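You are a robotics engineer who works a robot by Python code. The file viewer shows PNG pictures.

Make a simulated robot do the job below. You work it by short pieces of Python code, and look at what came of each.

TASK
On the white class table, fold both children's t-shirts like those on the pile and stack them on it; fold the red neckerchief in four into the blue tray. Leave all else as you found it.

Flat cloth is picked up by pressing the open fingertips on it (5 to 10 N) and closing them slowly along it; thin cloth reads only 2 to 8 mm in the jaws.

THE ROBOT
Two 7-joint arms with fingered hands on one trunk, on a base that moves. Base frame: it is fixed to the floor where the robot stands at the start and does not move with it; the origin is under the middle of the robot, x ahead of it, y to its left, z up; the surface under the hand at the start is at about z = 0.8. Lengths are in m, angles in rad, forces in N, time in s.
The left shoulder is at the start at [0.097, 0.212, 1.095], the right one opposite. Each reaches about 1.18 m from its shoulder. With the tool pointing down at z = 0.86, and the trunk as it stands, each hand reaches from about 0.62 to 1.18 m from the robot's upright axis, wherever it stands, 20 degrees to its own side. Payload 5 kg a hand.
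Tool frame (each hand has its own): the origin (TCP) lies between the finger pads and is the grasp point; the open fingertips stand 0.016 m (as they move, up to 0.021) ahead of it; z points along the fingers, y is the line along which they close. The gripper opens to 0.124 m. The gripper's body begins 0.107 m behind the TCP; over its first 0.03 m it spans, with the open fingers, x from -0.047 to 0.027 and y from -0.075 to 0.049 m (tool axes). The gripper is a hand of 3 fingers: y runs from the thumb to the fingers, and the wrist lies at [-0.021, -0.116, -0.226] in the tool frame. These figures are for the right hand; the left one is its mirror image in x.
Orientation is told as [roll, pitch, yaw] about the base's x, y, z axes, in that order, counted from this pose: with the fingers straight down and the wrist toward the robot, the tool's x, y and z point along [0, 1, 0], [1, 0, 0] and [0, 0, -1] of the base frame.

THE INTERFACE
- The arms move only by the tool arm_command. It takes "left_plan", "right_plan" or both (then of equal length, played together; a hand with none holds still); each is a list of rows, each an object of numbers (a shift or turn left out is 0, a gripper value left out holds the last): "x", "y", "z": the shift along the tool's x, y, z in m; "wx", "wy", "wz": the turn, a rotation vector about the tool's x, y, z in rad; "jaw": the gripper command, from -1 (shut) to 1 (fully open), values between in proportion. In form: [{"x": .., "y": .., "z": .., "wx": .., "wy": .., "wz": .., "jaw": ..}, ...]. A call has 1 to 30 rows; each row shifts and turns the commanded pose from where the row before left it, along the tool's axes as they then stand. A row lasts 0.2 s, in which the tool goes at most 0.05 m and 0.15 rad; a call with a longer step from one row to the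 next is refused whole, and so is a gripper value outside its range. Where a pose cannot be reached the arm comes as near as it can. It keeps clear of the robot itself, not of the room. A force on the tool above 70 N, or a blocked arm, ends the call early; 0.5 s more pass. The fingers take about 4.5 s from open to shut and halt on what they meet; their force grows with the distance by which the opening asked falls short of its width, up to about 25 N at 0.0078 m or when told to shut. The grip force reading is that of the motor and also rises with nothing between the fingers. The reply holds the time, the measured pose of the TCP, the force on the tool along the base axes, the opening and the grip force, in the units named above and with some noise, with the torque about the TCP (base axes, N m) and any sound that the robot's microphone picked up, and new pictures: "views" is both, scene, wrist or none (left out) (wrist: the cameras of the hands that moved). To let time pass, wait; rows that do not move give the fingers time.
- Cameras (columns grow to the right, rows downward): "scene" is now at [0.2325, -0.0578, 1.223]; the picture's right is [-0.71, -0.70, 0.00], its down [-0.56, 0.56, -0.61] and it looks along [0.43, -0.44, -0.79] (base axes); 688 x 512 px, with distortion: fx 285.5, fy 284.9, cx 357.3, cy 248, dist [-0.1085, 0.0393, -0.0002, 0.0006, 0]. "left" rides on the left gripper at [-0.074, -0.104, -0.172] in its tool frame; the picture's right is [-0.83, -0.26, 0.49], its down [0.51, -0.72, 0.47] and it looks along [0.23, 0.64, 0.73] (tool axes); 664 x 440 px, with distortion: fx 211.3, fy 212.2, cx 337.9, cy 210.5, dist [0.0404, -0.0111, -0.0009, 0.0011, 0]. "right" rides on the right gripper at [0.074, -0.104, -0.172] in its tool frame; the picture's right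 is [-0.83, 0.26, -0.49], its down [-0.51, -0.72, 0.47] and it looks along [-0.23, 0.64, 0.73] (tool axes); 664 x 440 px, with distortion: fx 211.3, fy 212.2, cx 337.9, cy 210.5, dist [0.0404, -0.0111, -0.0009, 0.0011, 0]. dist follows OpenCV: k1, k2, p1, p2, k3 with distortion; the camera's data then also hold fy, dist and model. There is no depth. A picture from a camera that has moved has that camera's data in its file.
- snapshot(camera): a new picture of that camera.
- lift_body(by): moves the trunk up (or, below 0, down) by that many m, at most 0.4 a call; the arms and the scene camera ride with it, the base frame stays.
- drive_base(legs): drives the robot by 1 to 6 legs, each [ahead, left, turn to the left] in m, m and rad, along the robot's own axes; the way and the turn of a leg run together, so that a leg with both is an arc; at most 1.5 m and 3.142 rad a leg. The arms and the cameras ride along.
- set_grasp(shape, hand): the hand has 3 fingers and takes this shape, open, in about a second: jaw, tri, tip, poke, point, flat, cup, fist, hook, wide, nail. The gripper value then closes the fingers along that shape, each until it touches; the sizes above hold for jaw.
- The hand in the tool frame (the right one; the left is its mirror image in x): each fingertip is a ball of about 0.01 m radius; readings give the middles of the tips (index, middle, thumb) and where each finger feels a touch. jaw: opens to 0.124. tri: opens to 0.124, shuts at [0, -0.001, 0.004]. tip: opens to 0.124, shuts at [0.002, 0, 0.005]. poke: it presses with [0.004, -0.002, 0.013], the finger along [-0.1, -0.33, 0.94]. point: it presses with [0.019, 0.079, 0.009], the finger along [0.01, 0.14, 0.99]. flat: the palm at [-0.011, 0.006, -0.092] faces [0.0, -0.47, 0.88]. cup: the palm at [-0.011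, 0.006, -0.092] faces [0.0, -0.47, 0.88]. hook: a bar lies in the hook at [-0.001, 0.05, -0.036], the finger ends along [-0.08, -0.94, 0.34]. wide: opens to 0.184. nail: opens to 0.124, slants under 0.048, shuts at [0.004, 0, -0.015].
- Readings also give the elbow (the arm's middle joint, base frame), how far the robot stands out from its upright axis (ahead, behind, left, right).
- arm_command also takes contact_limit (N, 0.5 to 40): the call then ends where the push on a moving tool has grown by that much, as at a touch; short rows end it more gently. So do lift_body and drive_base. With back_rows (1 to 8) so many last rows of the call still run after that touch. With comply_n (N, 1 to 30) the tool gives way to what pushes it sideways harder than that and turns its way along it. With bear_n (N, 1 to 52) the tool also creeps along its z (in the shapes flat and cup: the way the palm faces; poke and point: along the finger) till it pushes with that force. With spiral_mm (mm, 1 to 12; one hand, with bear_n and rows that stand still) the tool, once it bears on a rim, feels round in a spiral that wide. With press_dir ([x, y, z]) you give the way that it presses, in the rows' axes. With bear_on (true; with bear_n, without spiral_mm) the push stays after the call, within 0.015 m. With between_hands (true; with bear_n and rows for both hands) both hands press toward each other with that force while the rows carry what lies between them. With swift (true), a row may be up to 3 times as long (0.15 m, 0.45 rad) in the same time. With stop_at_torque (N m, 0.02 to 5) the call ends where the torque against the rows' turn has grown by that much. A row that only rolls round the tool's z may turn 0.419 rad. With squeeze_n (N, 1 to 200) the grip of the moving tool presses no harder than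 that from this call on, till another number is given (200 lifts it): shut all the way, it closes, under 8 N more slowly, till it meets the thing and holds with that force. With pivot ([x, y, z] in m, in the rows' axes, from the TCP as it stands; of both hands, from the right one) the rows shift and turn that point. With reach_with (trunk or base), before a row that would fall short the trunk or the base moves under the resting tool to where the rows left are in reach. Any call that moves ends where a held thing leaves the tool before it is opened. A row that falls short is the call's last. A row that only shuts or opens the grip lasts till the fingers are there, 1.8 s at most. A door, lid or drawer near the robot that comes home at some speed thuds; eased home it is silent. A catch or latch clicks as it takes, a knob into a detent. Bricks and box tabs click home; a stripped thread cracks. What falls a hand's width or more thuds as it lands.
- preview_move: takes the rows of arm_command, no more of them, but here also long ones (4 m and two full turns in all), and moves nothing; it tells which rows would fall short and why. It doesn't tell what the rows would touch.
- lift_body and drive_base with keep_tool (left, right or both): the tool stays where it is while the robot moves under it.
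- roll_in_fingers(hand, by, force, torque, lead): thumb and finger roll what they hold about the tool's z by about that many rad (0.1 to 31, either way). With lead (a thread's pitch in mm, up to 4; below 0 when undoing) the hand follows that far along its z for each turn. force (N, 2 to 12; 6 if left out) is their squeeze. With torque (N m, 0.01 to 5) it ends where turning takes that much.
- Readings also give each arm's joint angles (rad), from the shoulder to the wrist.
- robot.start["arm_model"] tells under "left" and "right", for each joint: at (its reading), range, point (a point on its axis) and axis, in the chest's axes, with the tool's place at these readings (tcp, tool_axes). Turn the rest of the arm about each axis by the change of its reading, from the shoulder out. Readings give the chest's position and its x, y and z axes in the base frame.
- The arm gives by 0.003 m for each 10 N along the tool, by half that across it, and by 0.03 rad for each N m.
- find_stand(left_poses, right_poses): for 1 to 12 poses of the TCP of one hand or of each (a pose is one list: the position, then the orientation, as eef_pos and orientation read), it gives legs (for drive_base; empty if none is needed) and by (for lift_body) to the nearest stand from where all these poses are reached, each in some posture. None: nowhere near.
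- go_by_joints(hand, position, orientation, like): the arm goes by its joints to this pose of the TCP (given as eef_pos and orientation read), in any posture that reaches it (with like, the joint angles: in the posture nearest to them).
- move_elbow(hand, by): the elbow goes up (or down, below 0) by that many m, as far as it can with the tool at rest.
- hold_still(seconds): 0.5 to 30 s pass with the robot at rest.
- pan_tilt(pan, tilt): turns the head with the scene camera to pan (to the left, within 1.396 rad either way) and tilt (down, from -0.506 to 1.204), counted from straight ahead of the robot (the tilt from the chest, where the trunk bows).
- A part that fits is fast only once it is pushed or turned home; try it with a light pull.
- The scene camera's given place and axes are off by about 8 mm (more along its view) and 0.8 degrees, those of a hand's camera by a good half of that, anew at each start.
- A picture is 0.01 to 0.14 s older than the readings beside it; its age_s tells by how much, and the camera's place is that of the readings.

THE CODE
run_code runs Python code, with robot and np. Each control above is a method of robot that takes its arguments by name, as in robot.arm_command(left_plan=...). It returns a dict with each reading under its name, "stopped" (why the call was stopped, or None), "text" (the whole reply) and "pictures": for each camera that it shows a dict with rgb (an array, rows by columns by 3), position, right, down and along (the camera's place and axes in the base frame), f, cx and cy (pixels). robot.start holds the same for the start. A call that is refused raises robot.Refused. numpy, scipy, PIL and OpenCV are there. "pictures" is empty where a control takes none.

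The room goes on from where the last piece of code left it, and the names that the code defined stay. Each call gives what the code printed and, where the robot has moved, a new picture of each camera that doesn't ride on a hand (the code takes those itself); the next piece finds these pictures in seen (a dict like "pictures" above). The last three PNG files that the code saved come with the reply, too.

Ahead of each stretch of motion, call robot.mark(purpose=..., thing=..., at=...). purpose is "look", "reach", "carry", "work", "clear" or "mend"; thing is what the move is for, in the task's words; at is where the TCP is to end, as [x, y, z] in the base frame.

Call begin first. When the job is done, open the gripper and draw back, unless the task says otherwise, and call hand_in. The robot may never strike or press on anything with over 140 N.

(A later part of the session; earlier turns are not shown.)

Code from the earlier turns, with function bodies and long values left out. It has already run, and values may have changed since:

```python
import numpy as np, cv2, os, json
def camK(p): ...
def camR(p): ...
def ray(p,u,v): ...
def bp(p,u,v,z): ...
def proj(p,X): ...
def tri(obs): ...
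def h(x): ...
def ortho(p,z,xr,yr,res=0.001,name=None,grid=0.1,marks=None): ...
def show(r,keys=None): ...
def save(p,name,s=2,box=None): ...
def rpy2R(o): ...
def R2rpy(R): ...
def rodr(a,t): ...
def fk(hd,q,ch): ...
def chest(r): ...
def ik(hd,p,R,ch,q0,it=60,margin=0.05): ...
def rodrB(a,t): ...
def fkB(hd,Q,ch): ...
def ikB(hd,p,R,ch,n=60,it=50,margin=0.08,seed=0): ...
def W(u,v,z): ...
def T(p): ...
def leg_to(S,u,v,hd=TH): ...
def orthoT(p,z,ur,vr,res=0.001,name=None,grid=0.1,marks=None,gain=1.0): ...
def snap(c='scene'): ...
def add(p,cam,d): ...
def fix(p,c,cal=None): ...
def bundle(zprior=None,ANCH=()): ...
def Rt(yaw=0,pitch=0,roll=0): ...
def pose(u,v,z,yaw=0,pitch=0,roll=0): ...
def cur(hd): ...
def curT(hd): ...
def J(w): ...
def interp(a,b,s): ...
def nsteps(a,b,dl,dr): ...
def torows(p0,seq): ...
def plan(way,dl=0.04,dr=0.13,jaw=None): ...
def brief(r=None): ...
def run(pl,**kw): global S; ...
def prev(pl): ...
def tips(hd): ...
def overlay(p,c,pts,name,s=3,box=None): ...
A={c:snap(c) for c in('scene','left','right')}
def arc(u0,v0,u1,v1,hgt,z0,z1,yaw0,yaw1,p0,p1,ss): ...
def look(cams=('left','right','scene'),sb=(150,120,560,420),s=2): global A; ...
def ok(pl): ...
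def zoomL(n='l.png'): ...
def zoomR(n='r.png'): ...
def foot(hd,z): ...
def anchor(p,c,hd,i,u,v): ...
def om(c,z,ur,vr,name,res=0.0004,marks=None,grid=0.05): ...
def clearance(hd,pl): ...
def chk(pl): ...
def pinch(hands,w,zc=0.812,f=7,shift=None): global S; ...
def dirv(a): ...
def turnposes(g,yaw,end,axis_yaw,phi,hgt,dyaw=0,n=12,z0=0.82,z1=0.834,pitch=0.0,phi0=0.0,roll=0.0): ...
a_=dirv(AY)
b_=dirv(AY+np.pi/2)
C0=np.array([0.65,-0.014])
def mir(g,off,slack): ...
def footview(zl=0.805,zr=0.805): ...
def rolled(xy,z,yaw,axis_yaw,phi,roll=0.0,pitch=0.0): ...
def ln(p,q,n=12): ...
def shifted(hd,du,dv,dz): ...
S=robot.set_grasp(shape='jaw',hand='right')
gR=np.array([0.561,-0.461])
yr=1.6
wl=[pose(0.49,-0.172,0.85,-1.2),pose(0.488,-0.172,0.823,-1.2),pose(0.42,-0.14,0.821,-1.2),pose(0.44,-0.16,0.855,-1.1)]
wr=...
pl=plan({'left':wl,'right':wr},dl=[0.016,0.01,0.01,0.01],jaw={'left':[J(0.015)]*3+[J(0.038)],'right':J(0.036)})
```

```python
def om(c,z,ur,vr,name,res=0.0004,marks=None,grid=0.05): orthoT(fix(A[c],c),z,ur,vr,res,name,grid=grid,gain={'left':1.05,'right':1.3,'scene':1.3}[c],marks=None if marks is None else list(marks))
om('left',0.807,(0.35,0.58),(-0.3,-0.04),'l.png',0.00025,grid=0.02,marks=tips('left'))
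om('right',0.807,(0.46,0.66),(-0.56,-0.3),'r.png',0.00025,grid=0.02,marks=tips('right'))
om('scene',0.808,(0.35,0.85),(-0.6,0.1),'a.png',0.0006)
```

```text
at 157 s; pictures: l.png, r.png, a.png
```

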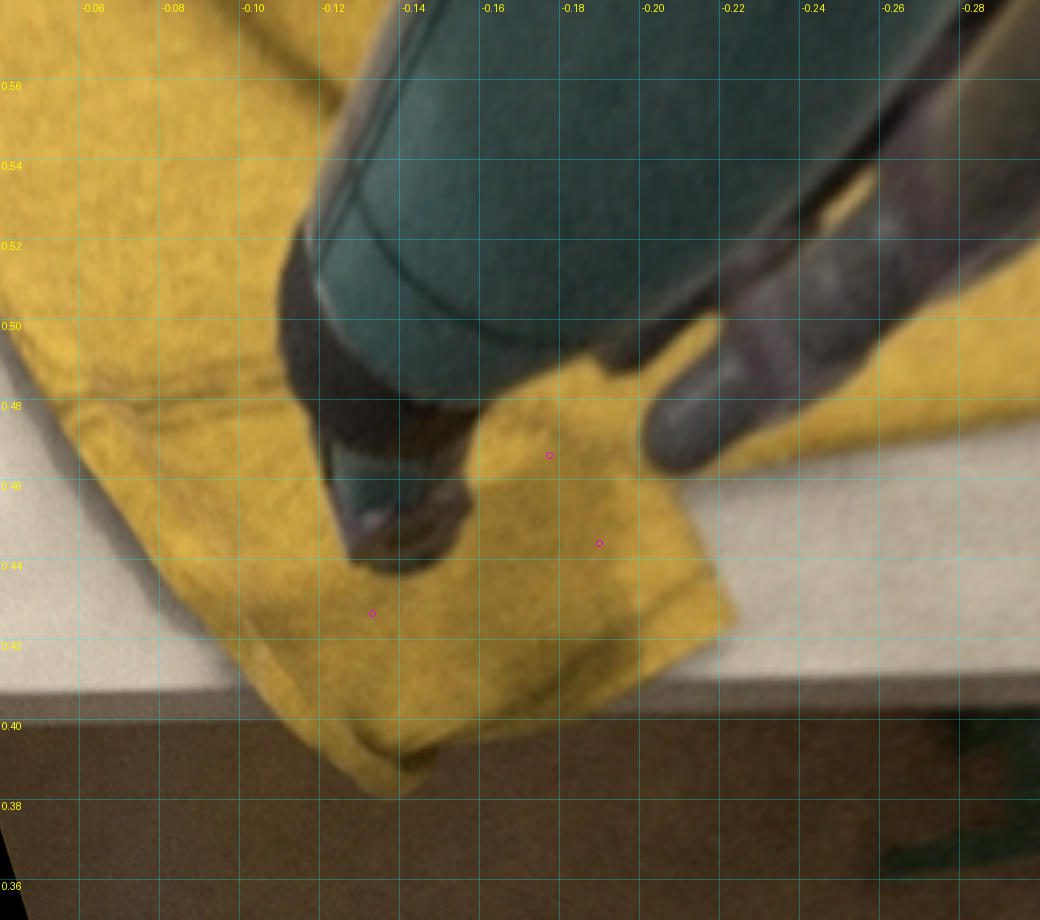

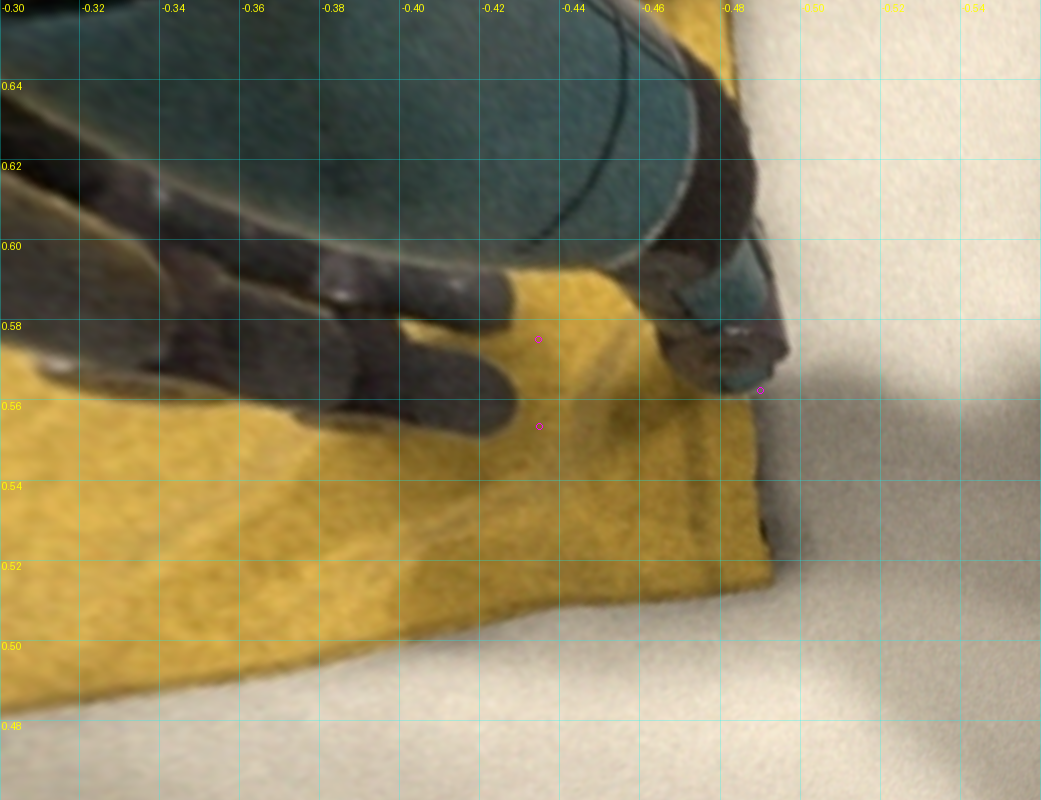

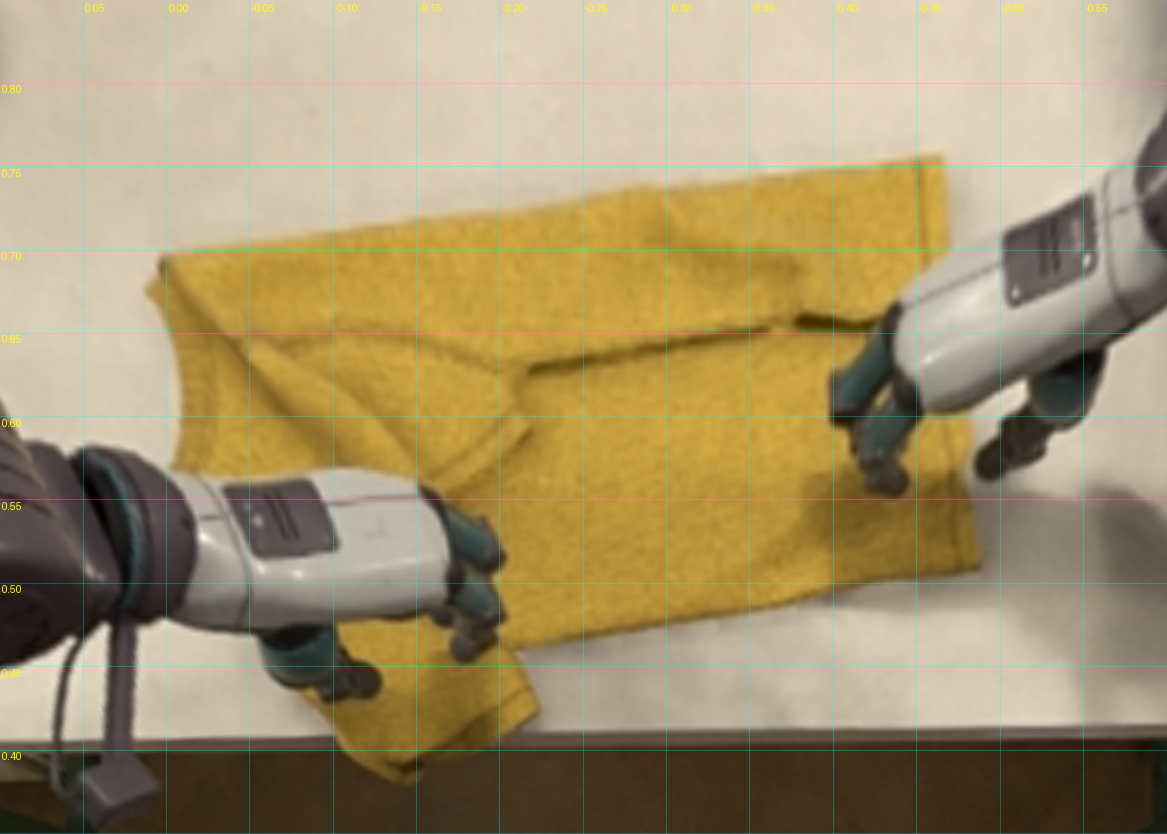

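```python
gL=np.array([0.4275,-0.15]); yl=-1.33; gR=np.array([0.522,-0.451]); yr=1.68
run(plan({'left':[pose(*gL,0.827,yl,0.012)],'right':[pose(*gR,0.83,yr,0.012)]},dl=0.014))
pinch(['left','right'],0.037,zc=0.81,f=8,shift={'left':0.018,'right':0.018}); look(()); zoomL(); zoomR(); show(S,['fingertips'])
```

```text
t 157.9 stopped None
  left [ 0.4284 -0.1502  0.8271 -1.33    0.011   0.007 ] F [0.7, -0.3, 0.0] w 0.0372 g 0.0 elb [0.2  0.34 1.15]
  right [ 0.5217 -0.4512  0.8304  1.682   0.014   0.    ] F [0.1, -0.2, 0.6] w 0.0353 g 0.0 elb [ 0.29 -0.91  1.13]
t 159.4 stopped stopped in row 5 (right hand): the force on the tool changed by as much as was asked; the commanded pose now lies on the row's line, as far along as the tool got
  left [ 0.4278 -0.1501  0.8183 -1.329   0.011   0.007 ] F [0.5, -0.2, 0.0] w 0.0372 g 0.0 elb [0.2  0.34 1.14]
  right [ 0.5218 -0.4512  0.8199  1.682   0.014   0.002 ] F [-0.1, 0.1, 1.4] w 0.0361 g 0.1 elb [ 0.29 -0.91  1.12]
t 162.8 stopped None
  left [ 0.4325 -0.1688  0.8169 -1.329   0.007   0.009 ] F [0.6, -0.6, 9.0] w 0.0 g 24.6 elb [0.21 0.32 1.12]
  right [ 0.5199 -0.4335  0.8195  1.682   0.016   0.    ] F [-0.5, -1.0, 6.9] w 0.0 g 24.5 elb [ 0.3  -0.9   1.11]
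left_fingertips [[-0.0079, 0.0068, 0.0057], [0.0153, 0.0039, 0.0053], [0.0012, -0.0113, 0.0039]]
right_fingertips [[0.0113, 0.0048, 0.0051], [-0.0155, 0.0046, 0.0059], [-0.0008, -0.0101, 0.0031]]
at 163 s; pictures: scene, l.png, r.png
```

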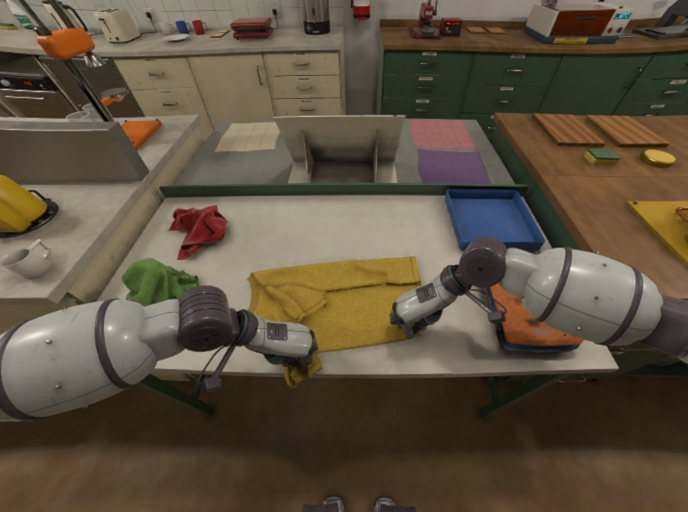

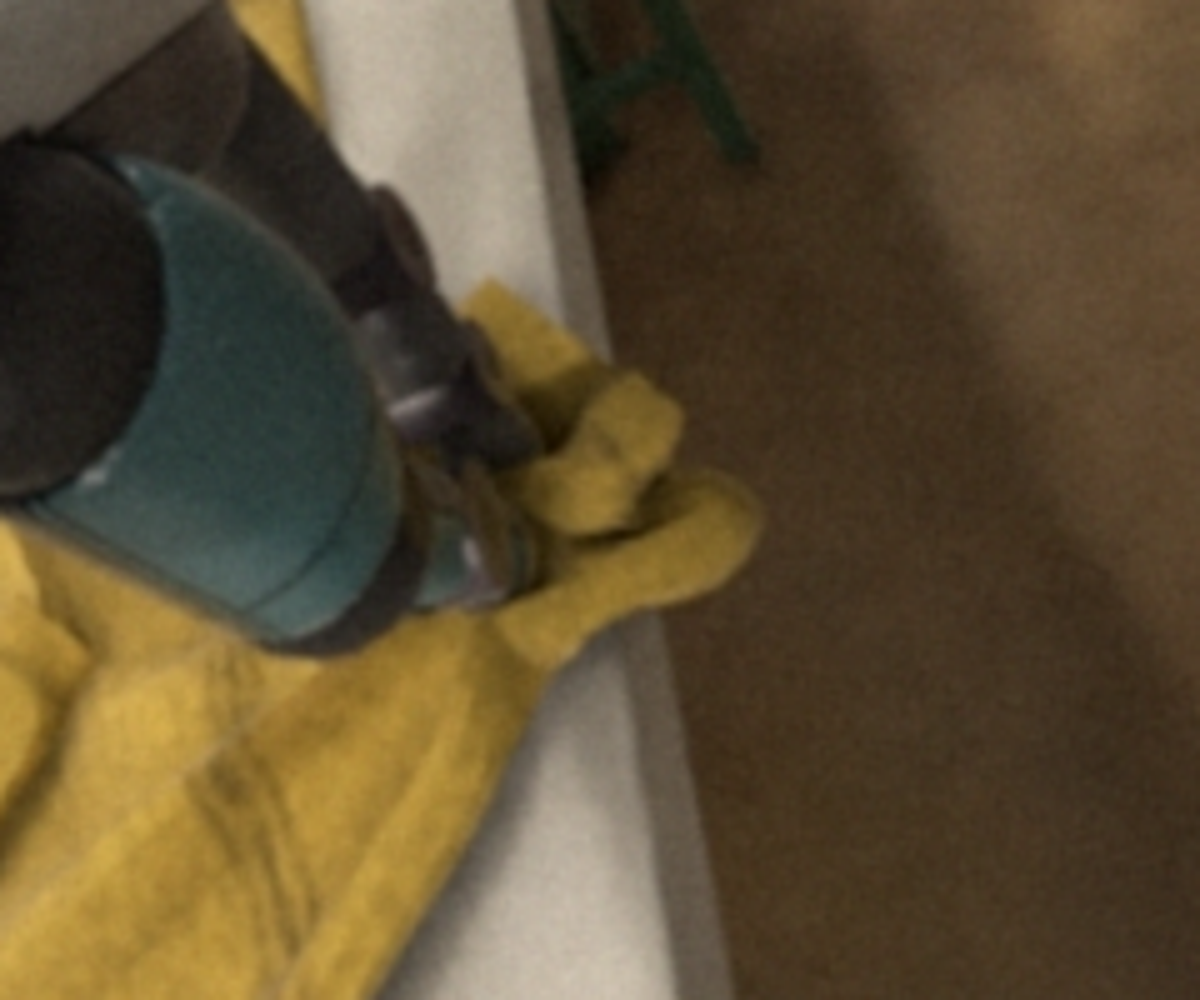

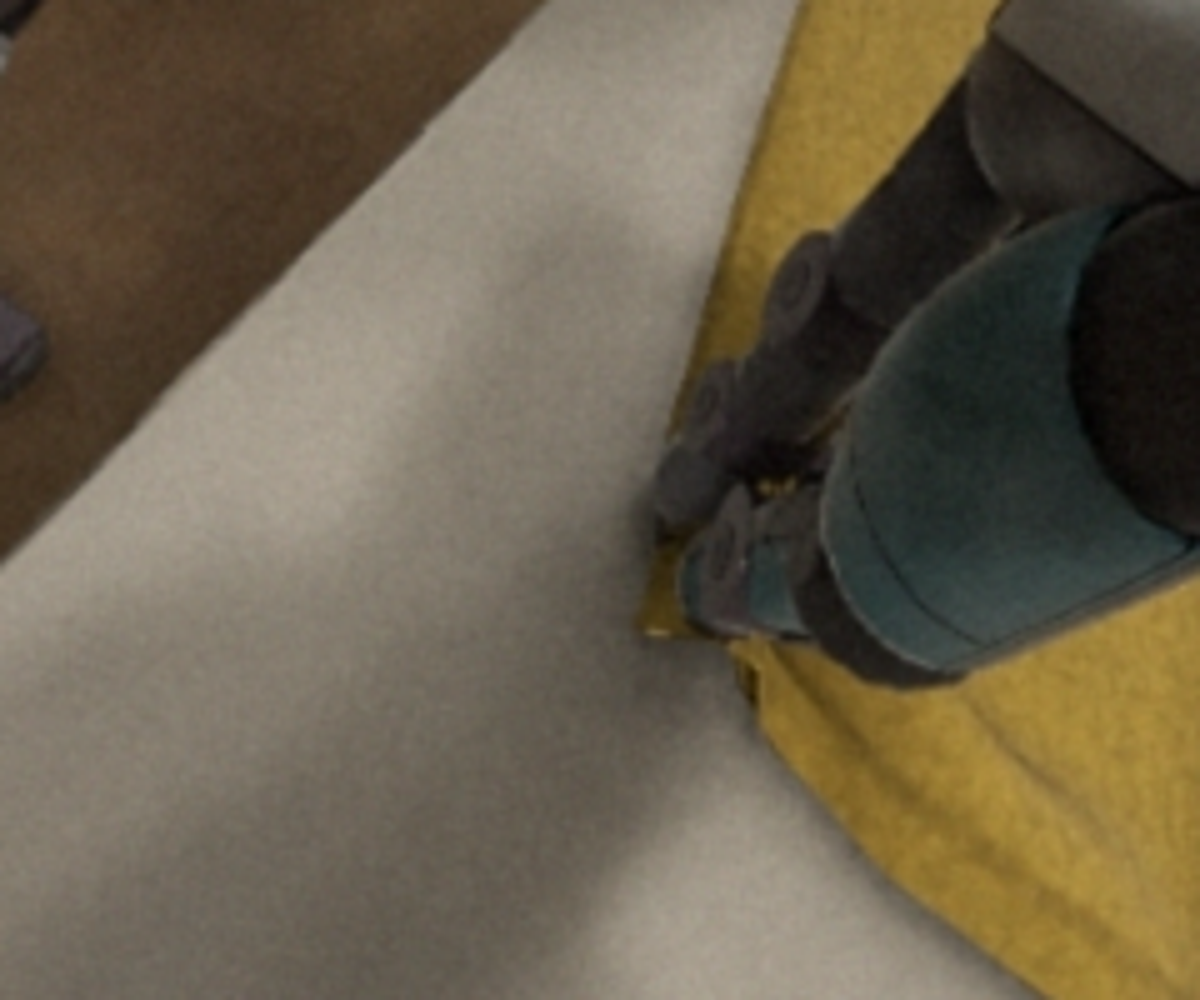

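```python
AY=-1.443; a_=dirv(AY); b_=dirv(AY+np.pi/2); F0=np.array([0.697,0.0])-b_*0.184
def across(g,d):  # point on g's cross-line, d beyond the fold line
    return np.array(g)+b_*(d-(np.array(g)-F0)@b_)
gL=curT('left')[:2]; gR=curT('right')[:2]; dL=-(gL-F0)@b_; dR=-(gR-F0)@b_; print(dL,dR)
robot.mark(purpose='work',thing='yellow t-shirt: fold the near side in',at=list(W(*across(gL,dL),0.84)))
def sidearc(g,d,yaw,dyaw,sg,ph,slack,zend,spread,angs):
    out=[]
    for t in angs:
        s=t/np.pi; xy=across(g,-sg*(d*np.cos(t))-sg*slack*s*s)+a_*spread*min(1,2*s)
        out.append(rolled(xy,0.82+(zend-0.82)*s*s+d*np.sin(t)*0.97,yaw+dyaw*s,AY,-sg*ph*min(1,s*1.15)))
    return out
angs=np.linspace(0,np.pi,13)[1:]
aL=sidearc(gL,dL,yl,-0.2,1,1.0,0.008,0.84,-0.008,angs); aR=sidearc(gR,dR,yr,0,1,0.95,0.018,0.838,0.012,angs)
if chk(plan({'left':aL,'right':aR},dr=0.15)): run(plan({'left':aL[:6],'right':aR[:6]},dr=0.15))
look()
```

```text
0.09985226190410308 0.04686742183691836
reach True {'left': (0.057, 'palm', 'table', 11), 'right': (0.044, 'wrist', 'tray', 11)}
t 165.5 stopped None
  left [ 0.5297 -0.148   0.9166 -1.437   0.009  -0.578 ] F [0.0, -1.1, -0.4] w 0.0 g 24.3 elb [0.32 0.27 1.11]
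  right [ 0.5637 -0.4393  0.8662  1.681   0.009   0.548 ] F [0.3, 1.5, 0.6] w 0.0 g 24.6 elb [ 0.39 -0.83  1.1 ]
at 166 s; pictures: scene, l.png, r.png, a.png
```

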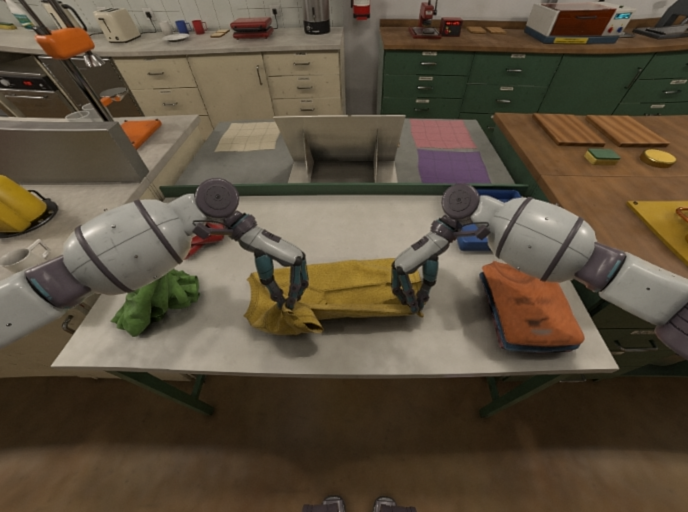

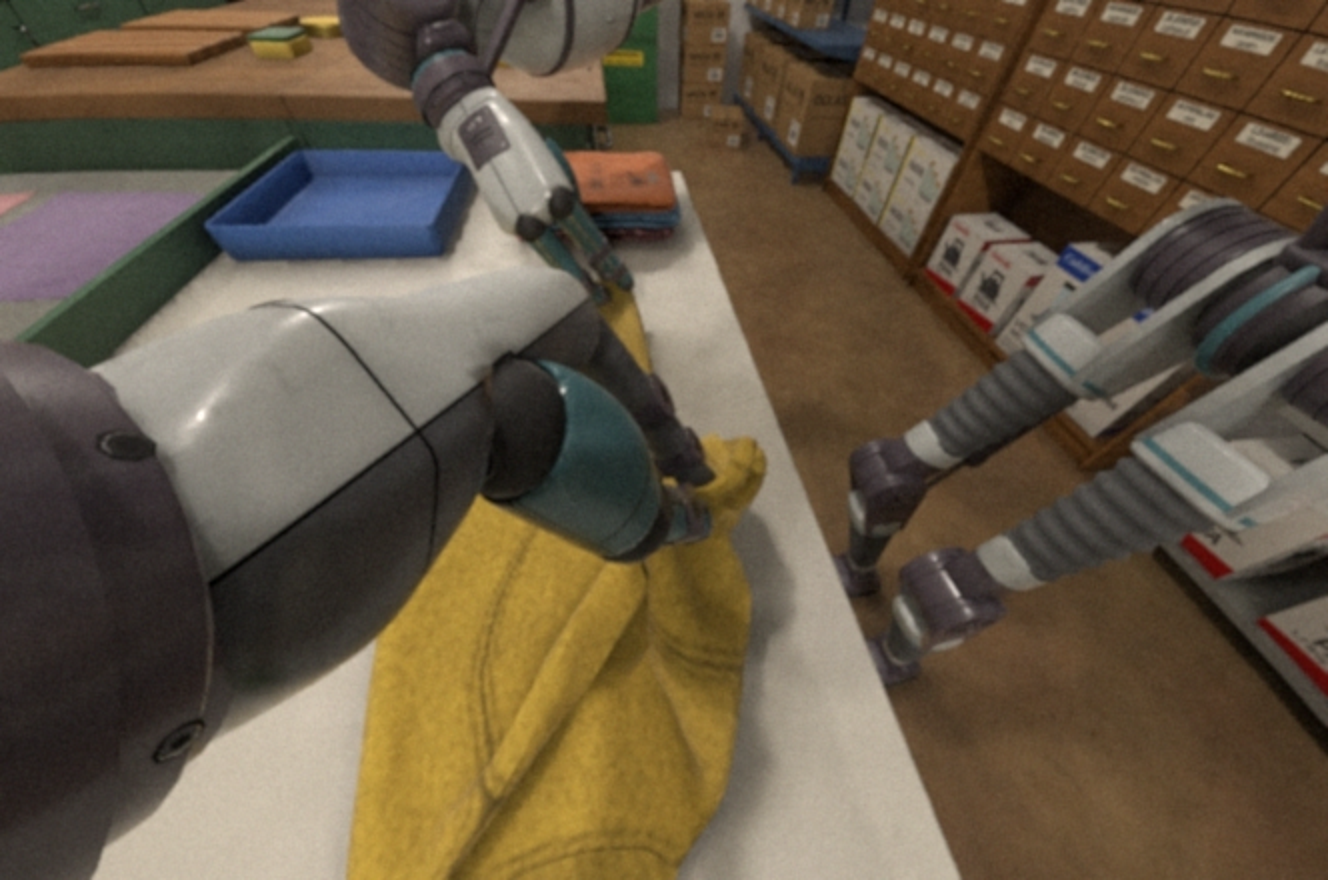

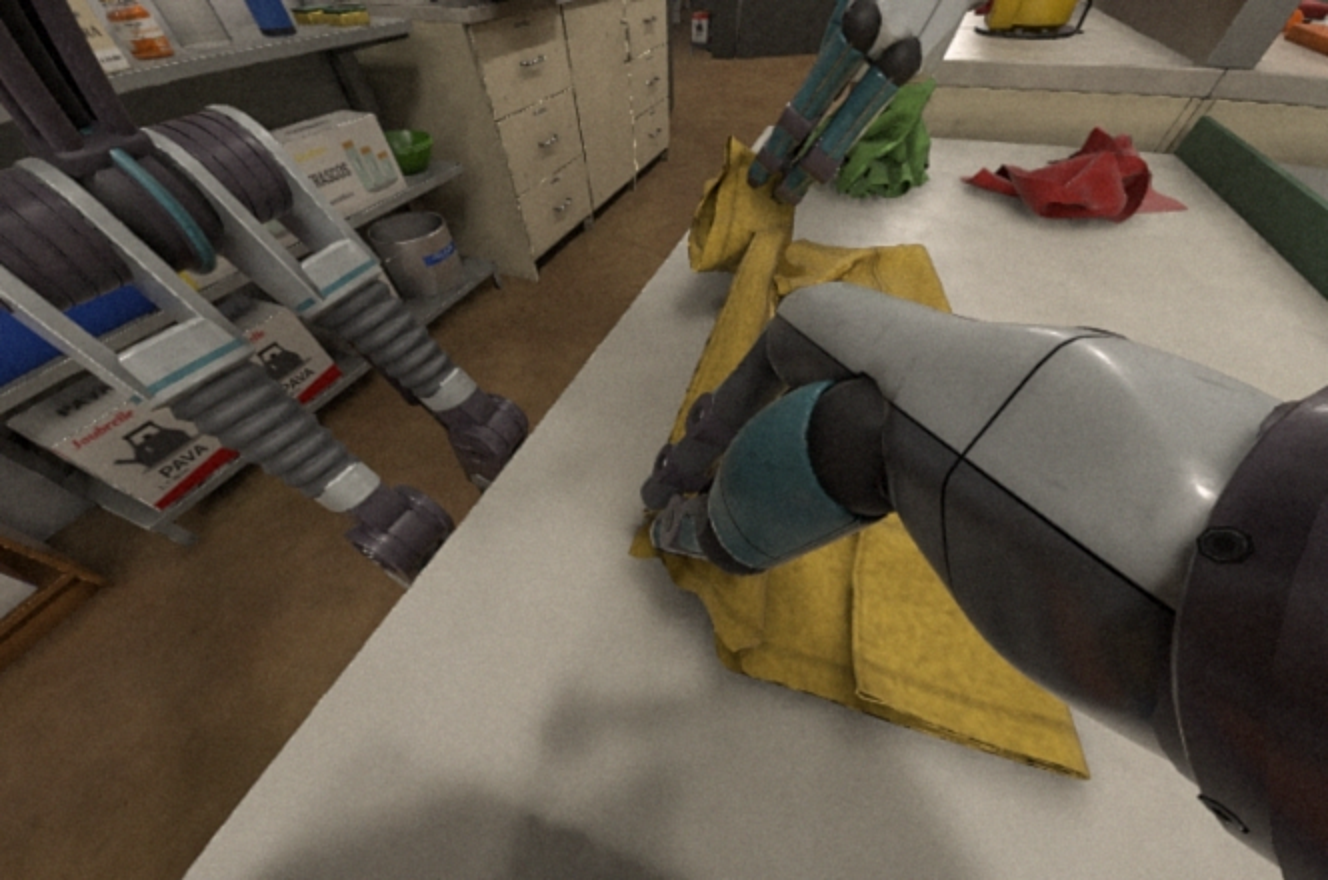

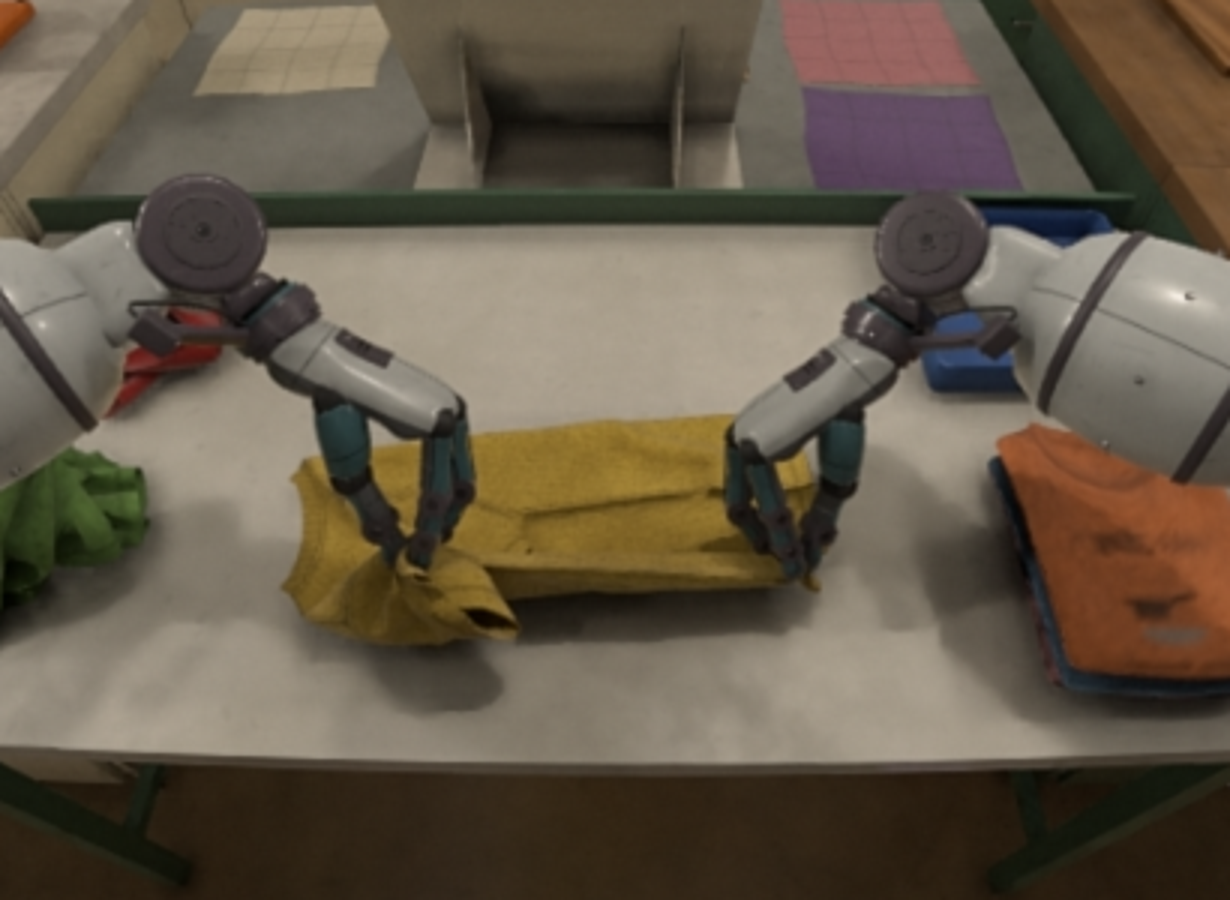

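```python
aL=sidearc(gL,dL,yl,-0.2,1,1.15,0.004,0.846,-0.002,angs); aR=sidearc(gR,dR,yr,0,1,1.05,0.006,0.84,0.008,angs)
pl=plan({'left':aL[6:],'right':aR[6:]},dr=0.15)
if chk(pl): run(pl)
look(()); save(A['left'],'l.png'); save(A['right'],'r.png')
om('scene',0.81,(0.4,0.85),(-0.6,0.1),'a.png',0.0006,marks=ln(F0,F0+a_*0.49))
```

```text
reach True {'left': (0.043, 'wrist', 'table', 6), 'right': (0.035, 'wrist', 'tray', 6)}
t 168.2 stopped None
  left [ 0.6262 -0.1403  0.8467 -1.475  -0.072  -1.148 ] F [0.7, -0.3, -0.1] w 0.0 g 25.3 elb [0.43 0.12 1.05]
  right [ 0.6078 -0.4306  0.8402  1.691   0.014   1.047 ] F [0.6, 1.7, 0.9] w 0.0 g 24.9 elb [ 0.45 -0.72  1.07]
at 168 s; pictures: scene, l.png, r.png, a.png
```

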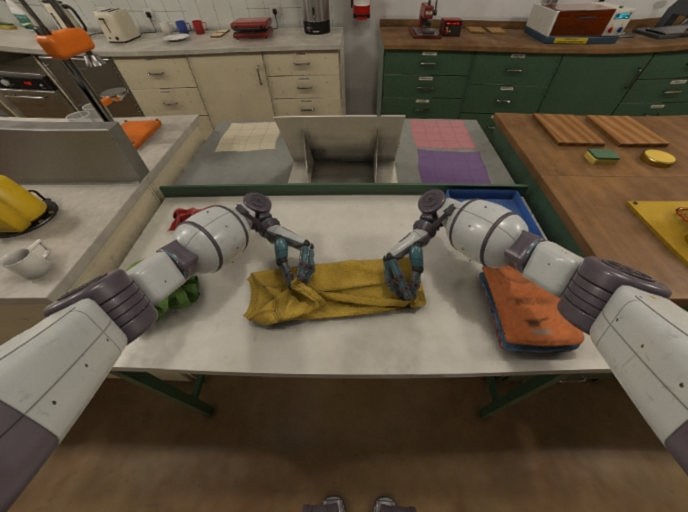

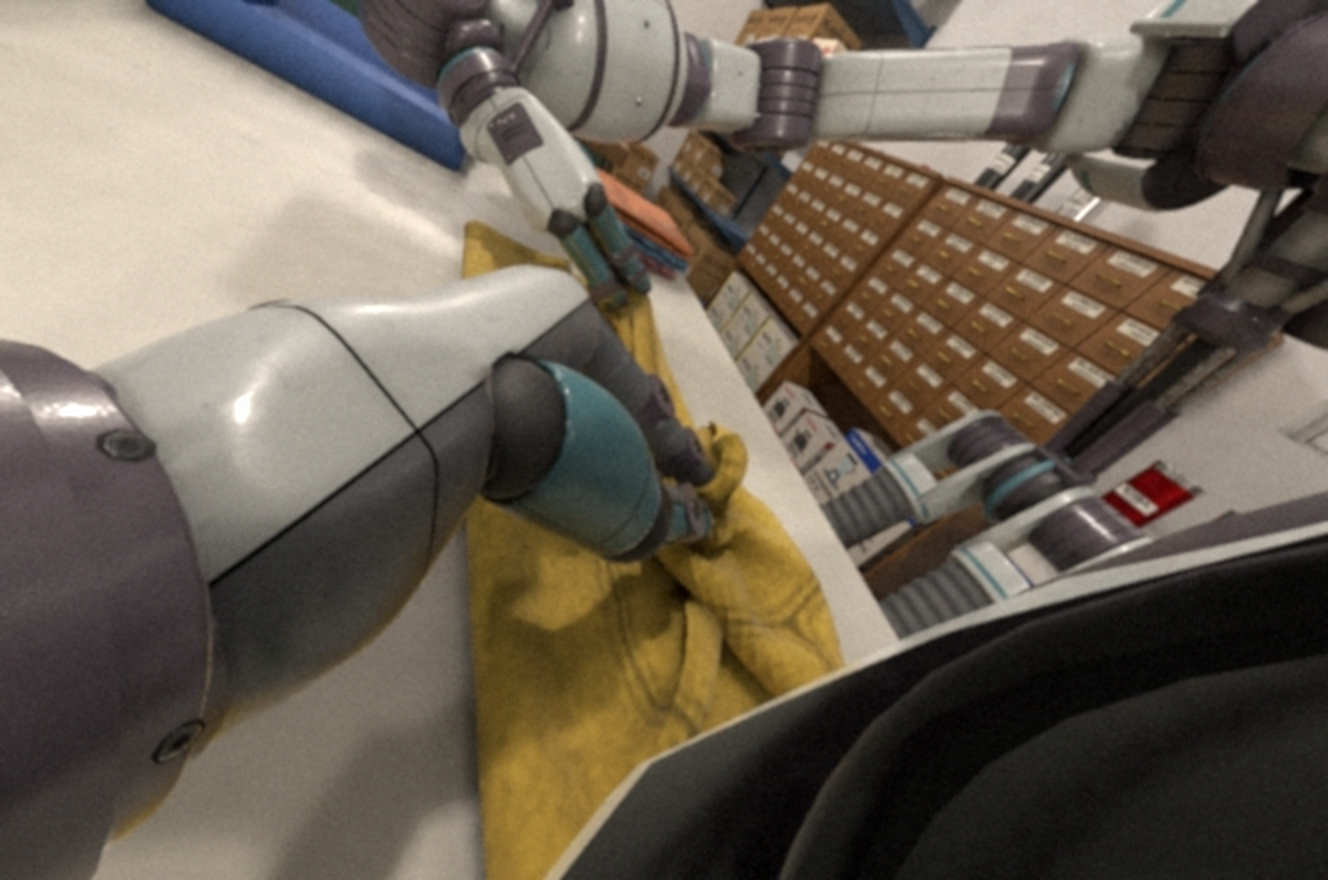

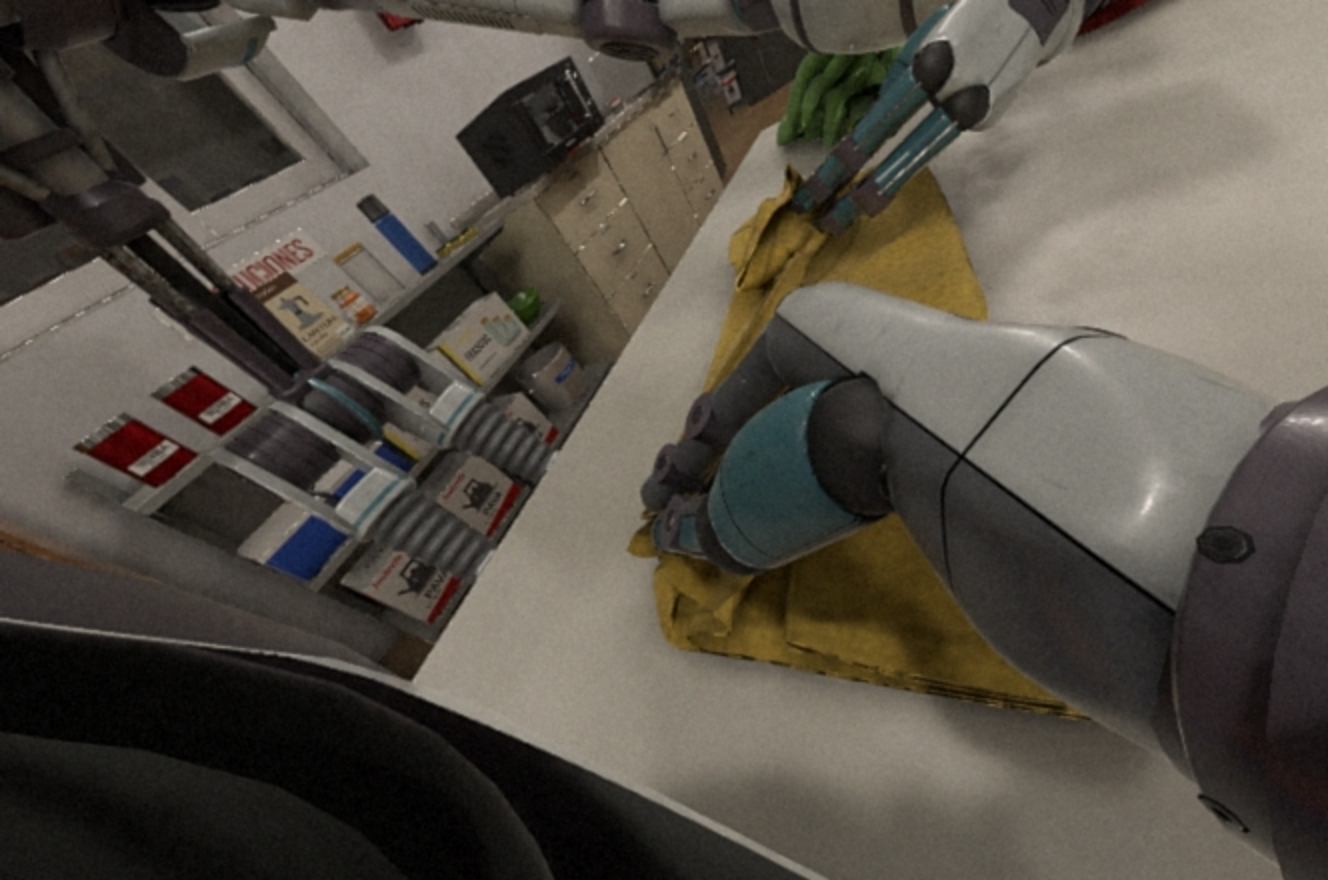

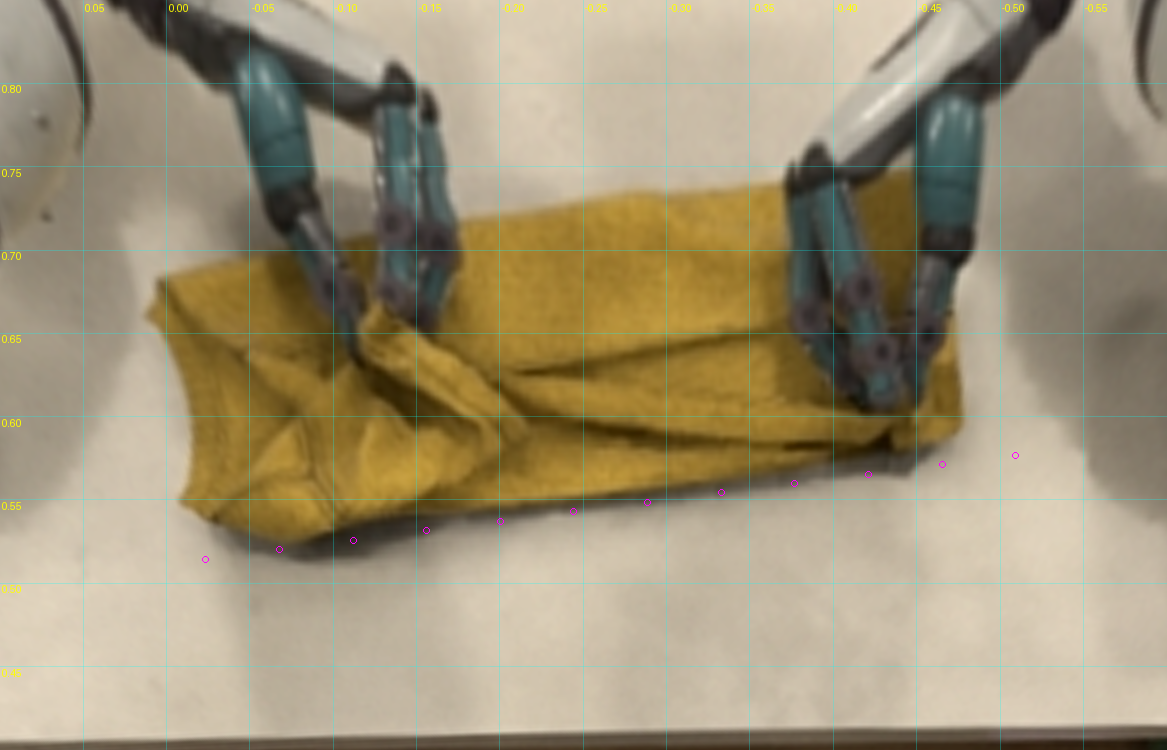

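```python
pl=plan({'right':[shifted('right',0.004,0.008,0.0),shifted('right',0.03,0.008,0.0),shifted('right',0.06,0.0,0.03)]},dl=[0.008,0.004,0.02],jaw={'right':[None,J(0.04),None]})
if chk(pl): run(pl)
pl=plan({'left':[shifted('left',0.006,0.012,0.012),shifted('left',0.02,0.018,0.0)]},dl=0.008)
if chk(pl): run(pl)
look(()); save(A['left'],'l.png'); save(A['right'],'r.png')
om('scene',0.81,(0.4,0.85),(-0.6,0.1),'a.png',0.0006,marks=ln(F0,F0+a_*0.49))
```

```text
reach True {'right': (0.038, 'wrist', 'tray', 0)}
t 171.2 stopped None
  left [ 0.626  -0.1408  0.8465 -1.475  -0.079  -1.15  ] F [0.7, 0.4, 0.0] w 0.0 g 24.8 elb [0.42 0.12 1.05]
  right [ 0.6676 -0.4312  0.8705  1.691   0.012   1.047 ] F [0.1, 0.3, 0.1] w 0.0403 g 0.0 elb [ 0.49 -0.67  1.1 ]
reach True {'left': (0.043, 'wrist', 'table', 5)}
t 172.9 stopped None
  left [ 0.6453 -0.1225  0.8468 -1.475  -0.079  -1.152 ] F [0.2, -0.1, 0.0] w 0.0 g 25.0 elb [0.44 0.1  1.06]
  right [ 0.6676 -0.4311  0.8703  1.691   0.014   1.048 ] F [0.0, 0.2, 0.3] w 0.0403 g 0.0 elb [ 0.49 -0.67  1.1 ]
at 173 s; pictures: scene, l.png, r.png, a.png
```

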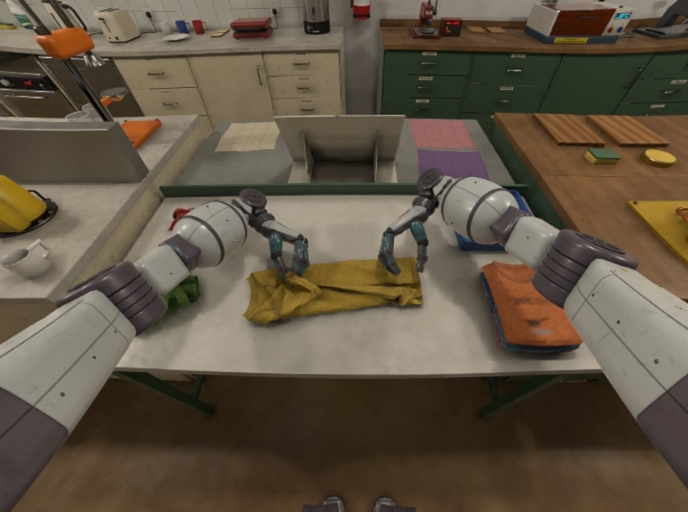

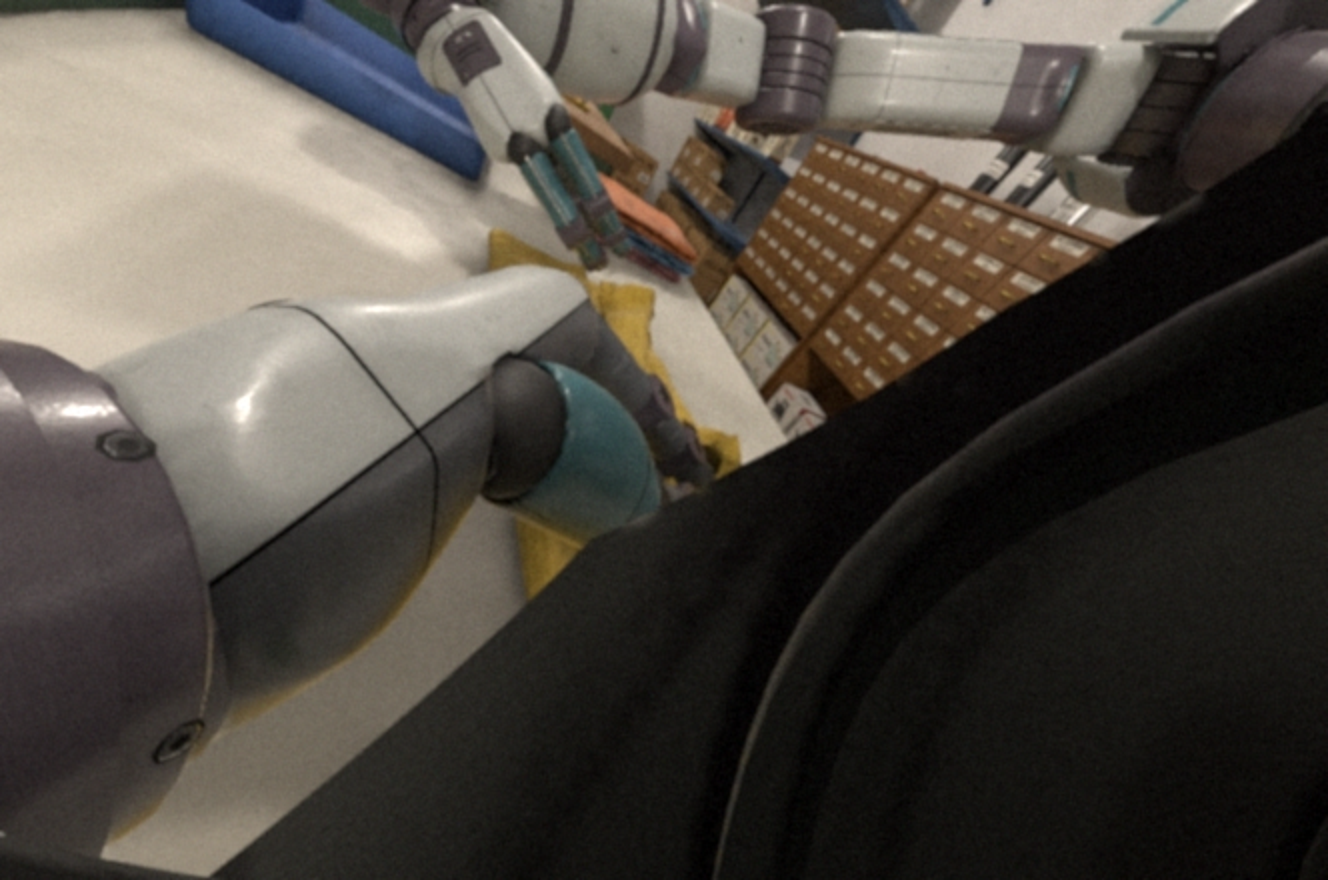

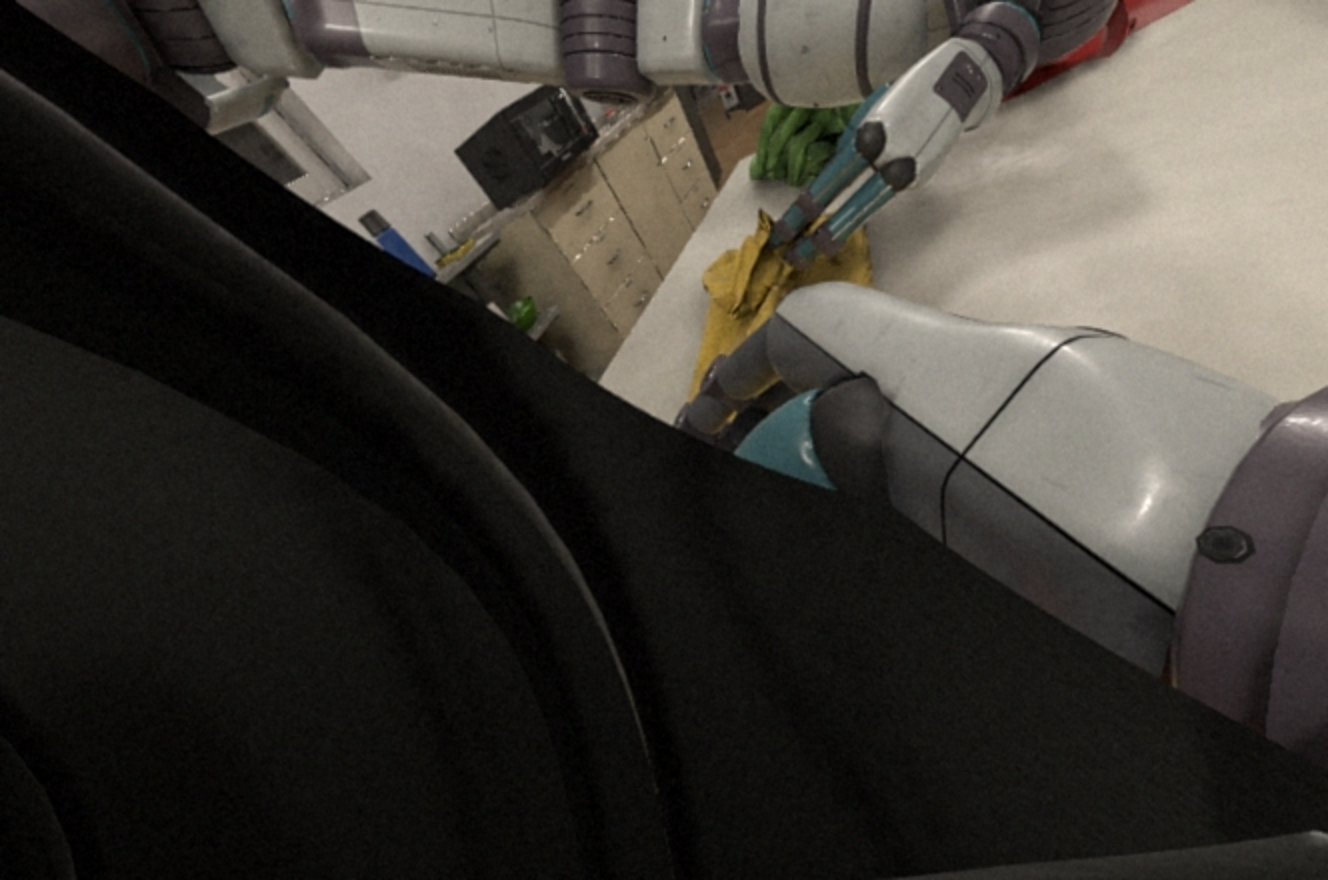

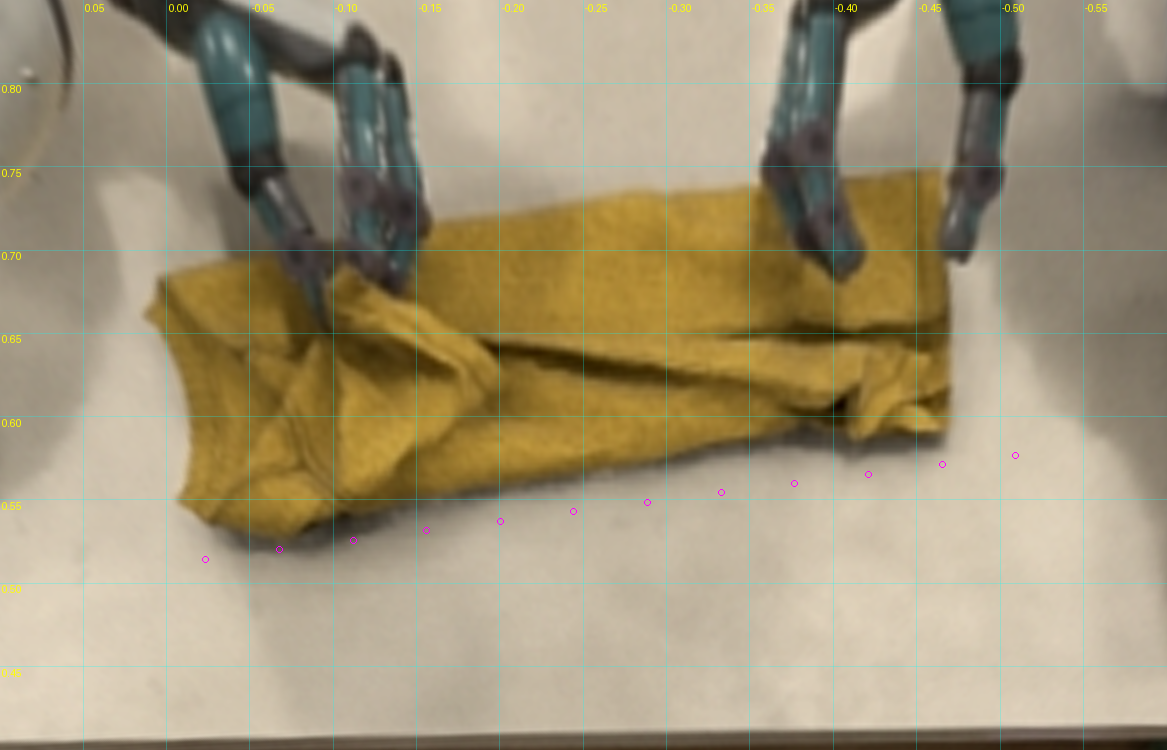

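```python
robot.mark(purpose='mend',thing='yellow t-shirt: crumpled near hem corner',at=list(W(0.61,-0.43,0.825)))
pl=plan({'right':[pose(0.625,-0.455,0.885,1.5,0,0.0)],'left':[rolled((0.585,-0.135),0.89,-1.4,AY,-0.65)]},dl=0.02)
if chk(pl): run(pl)
look(()); save(A['left'],'l.png'); save(A['right'],'r.png',4,(230,130,480,360))
om('scene',0.81,(0.4,0.85),(-0.6,0.1),'a.png',0.0006,marks=ln(F0,F0+a_*0.49))
```

```text
reach True {'right': (0.077, 'wrist', 'tray', 0), 'left': (0.058, 'palm', 'table', 0)}
t 176.0 stopped None
  left [ 0.5851 -0.135   0.8898 -1.413   0.024  -0.651 ] F [0.2, 0.2, 0.0] w 0.0 g 24.7 elb [0.35 0.24 1.1 ]
  right [ 0.6253 -0.4547  0.8861  1.499   0.002   0.003 ] F [-0.3, -0.1, 0.6] w 0.0403 g 0.1 elb [ 0.34 -0.89  1.14]
at 176 s; pictures: scene, l.png, r.png, a.png
```

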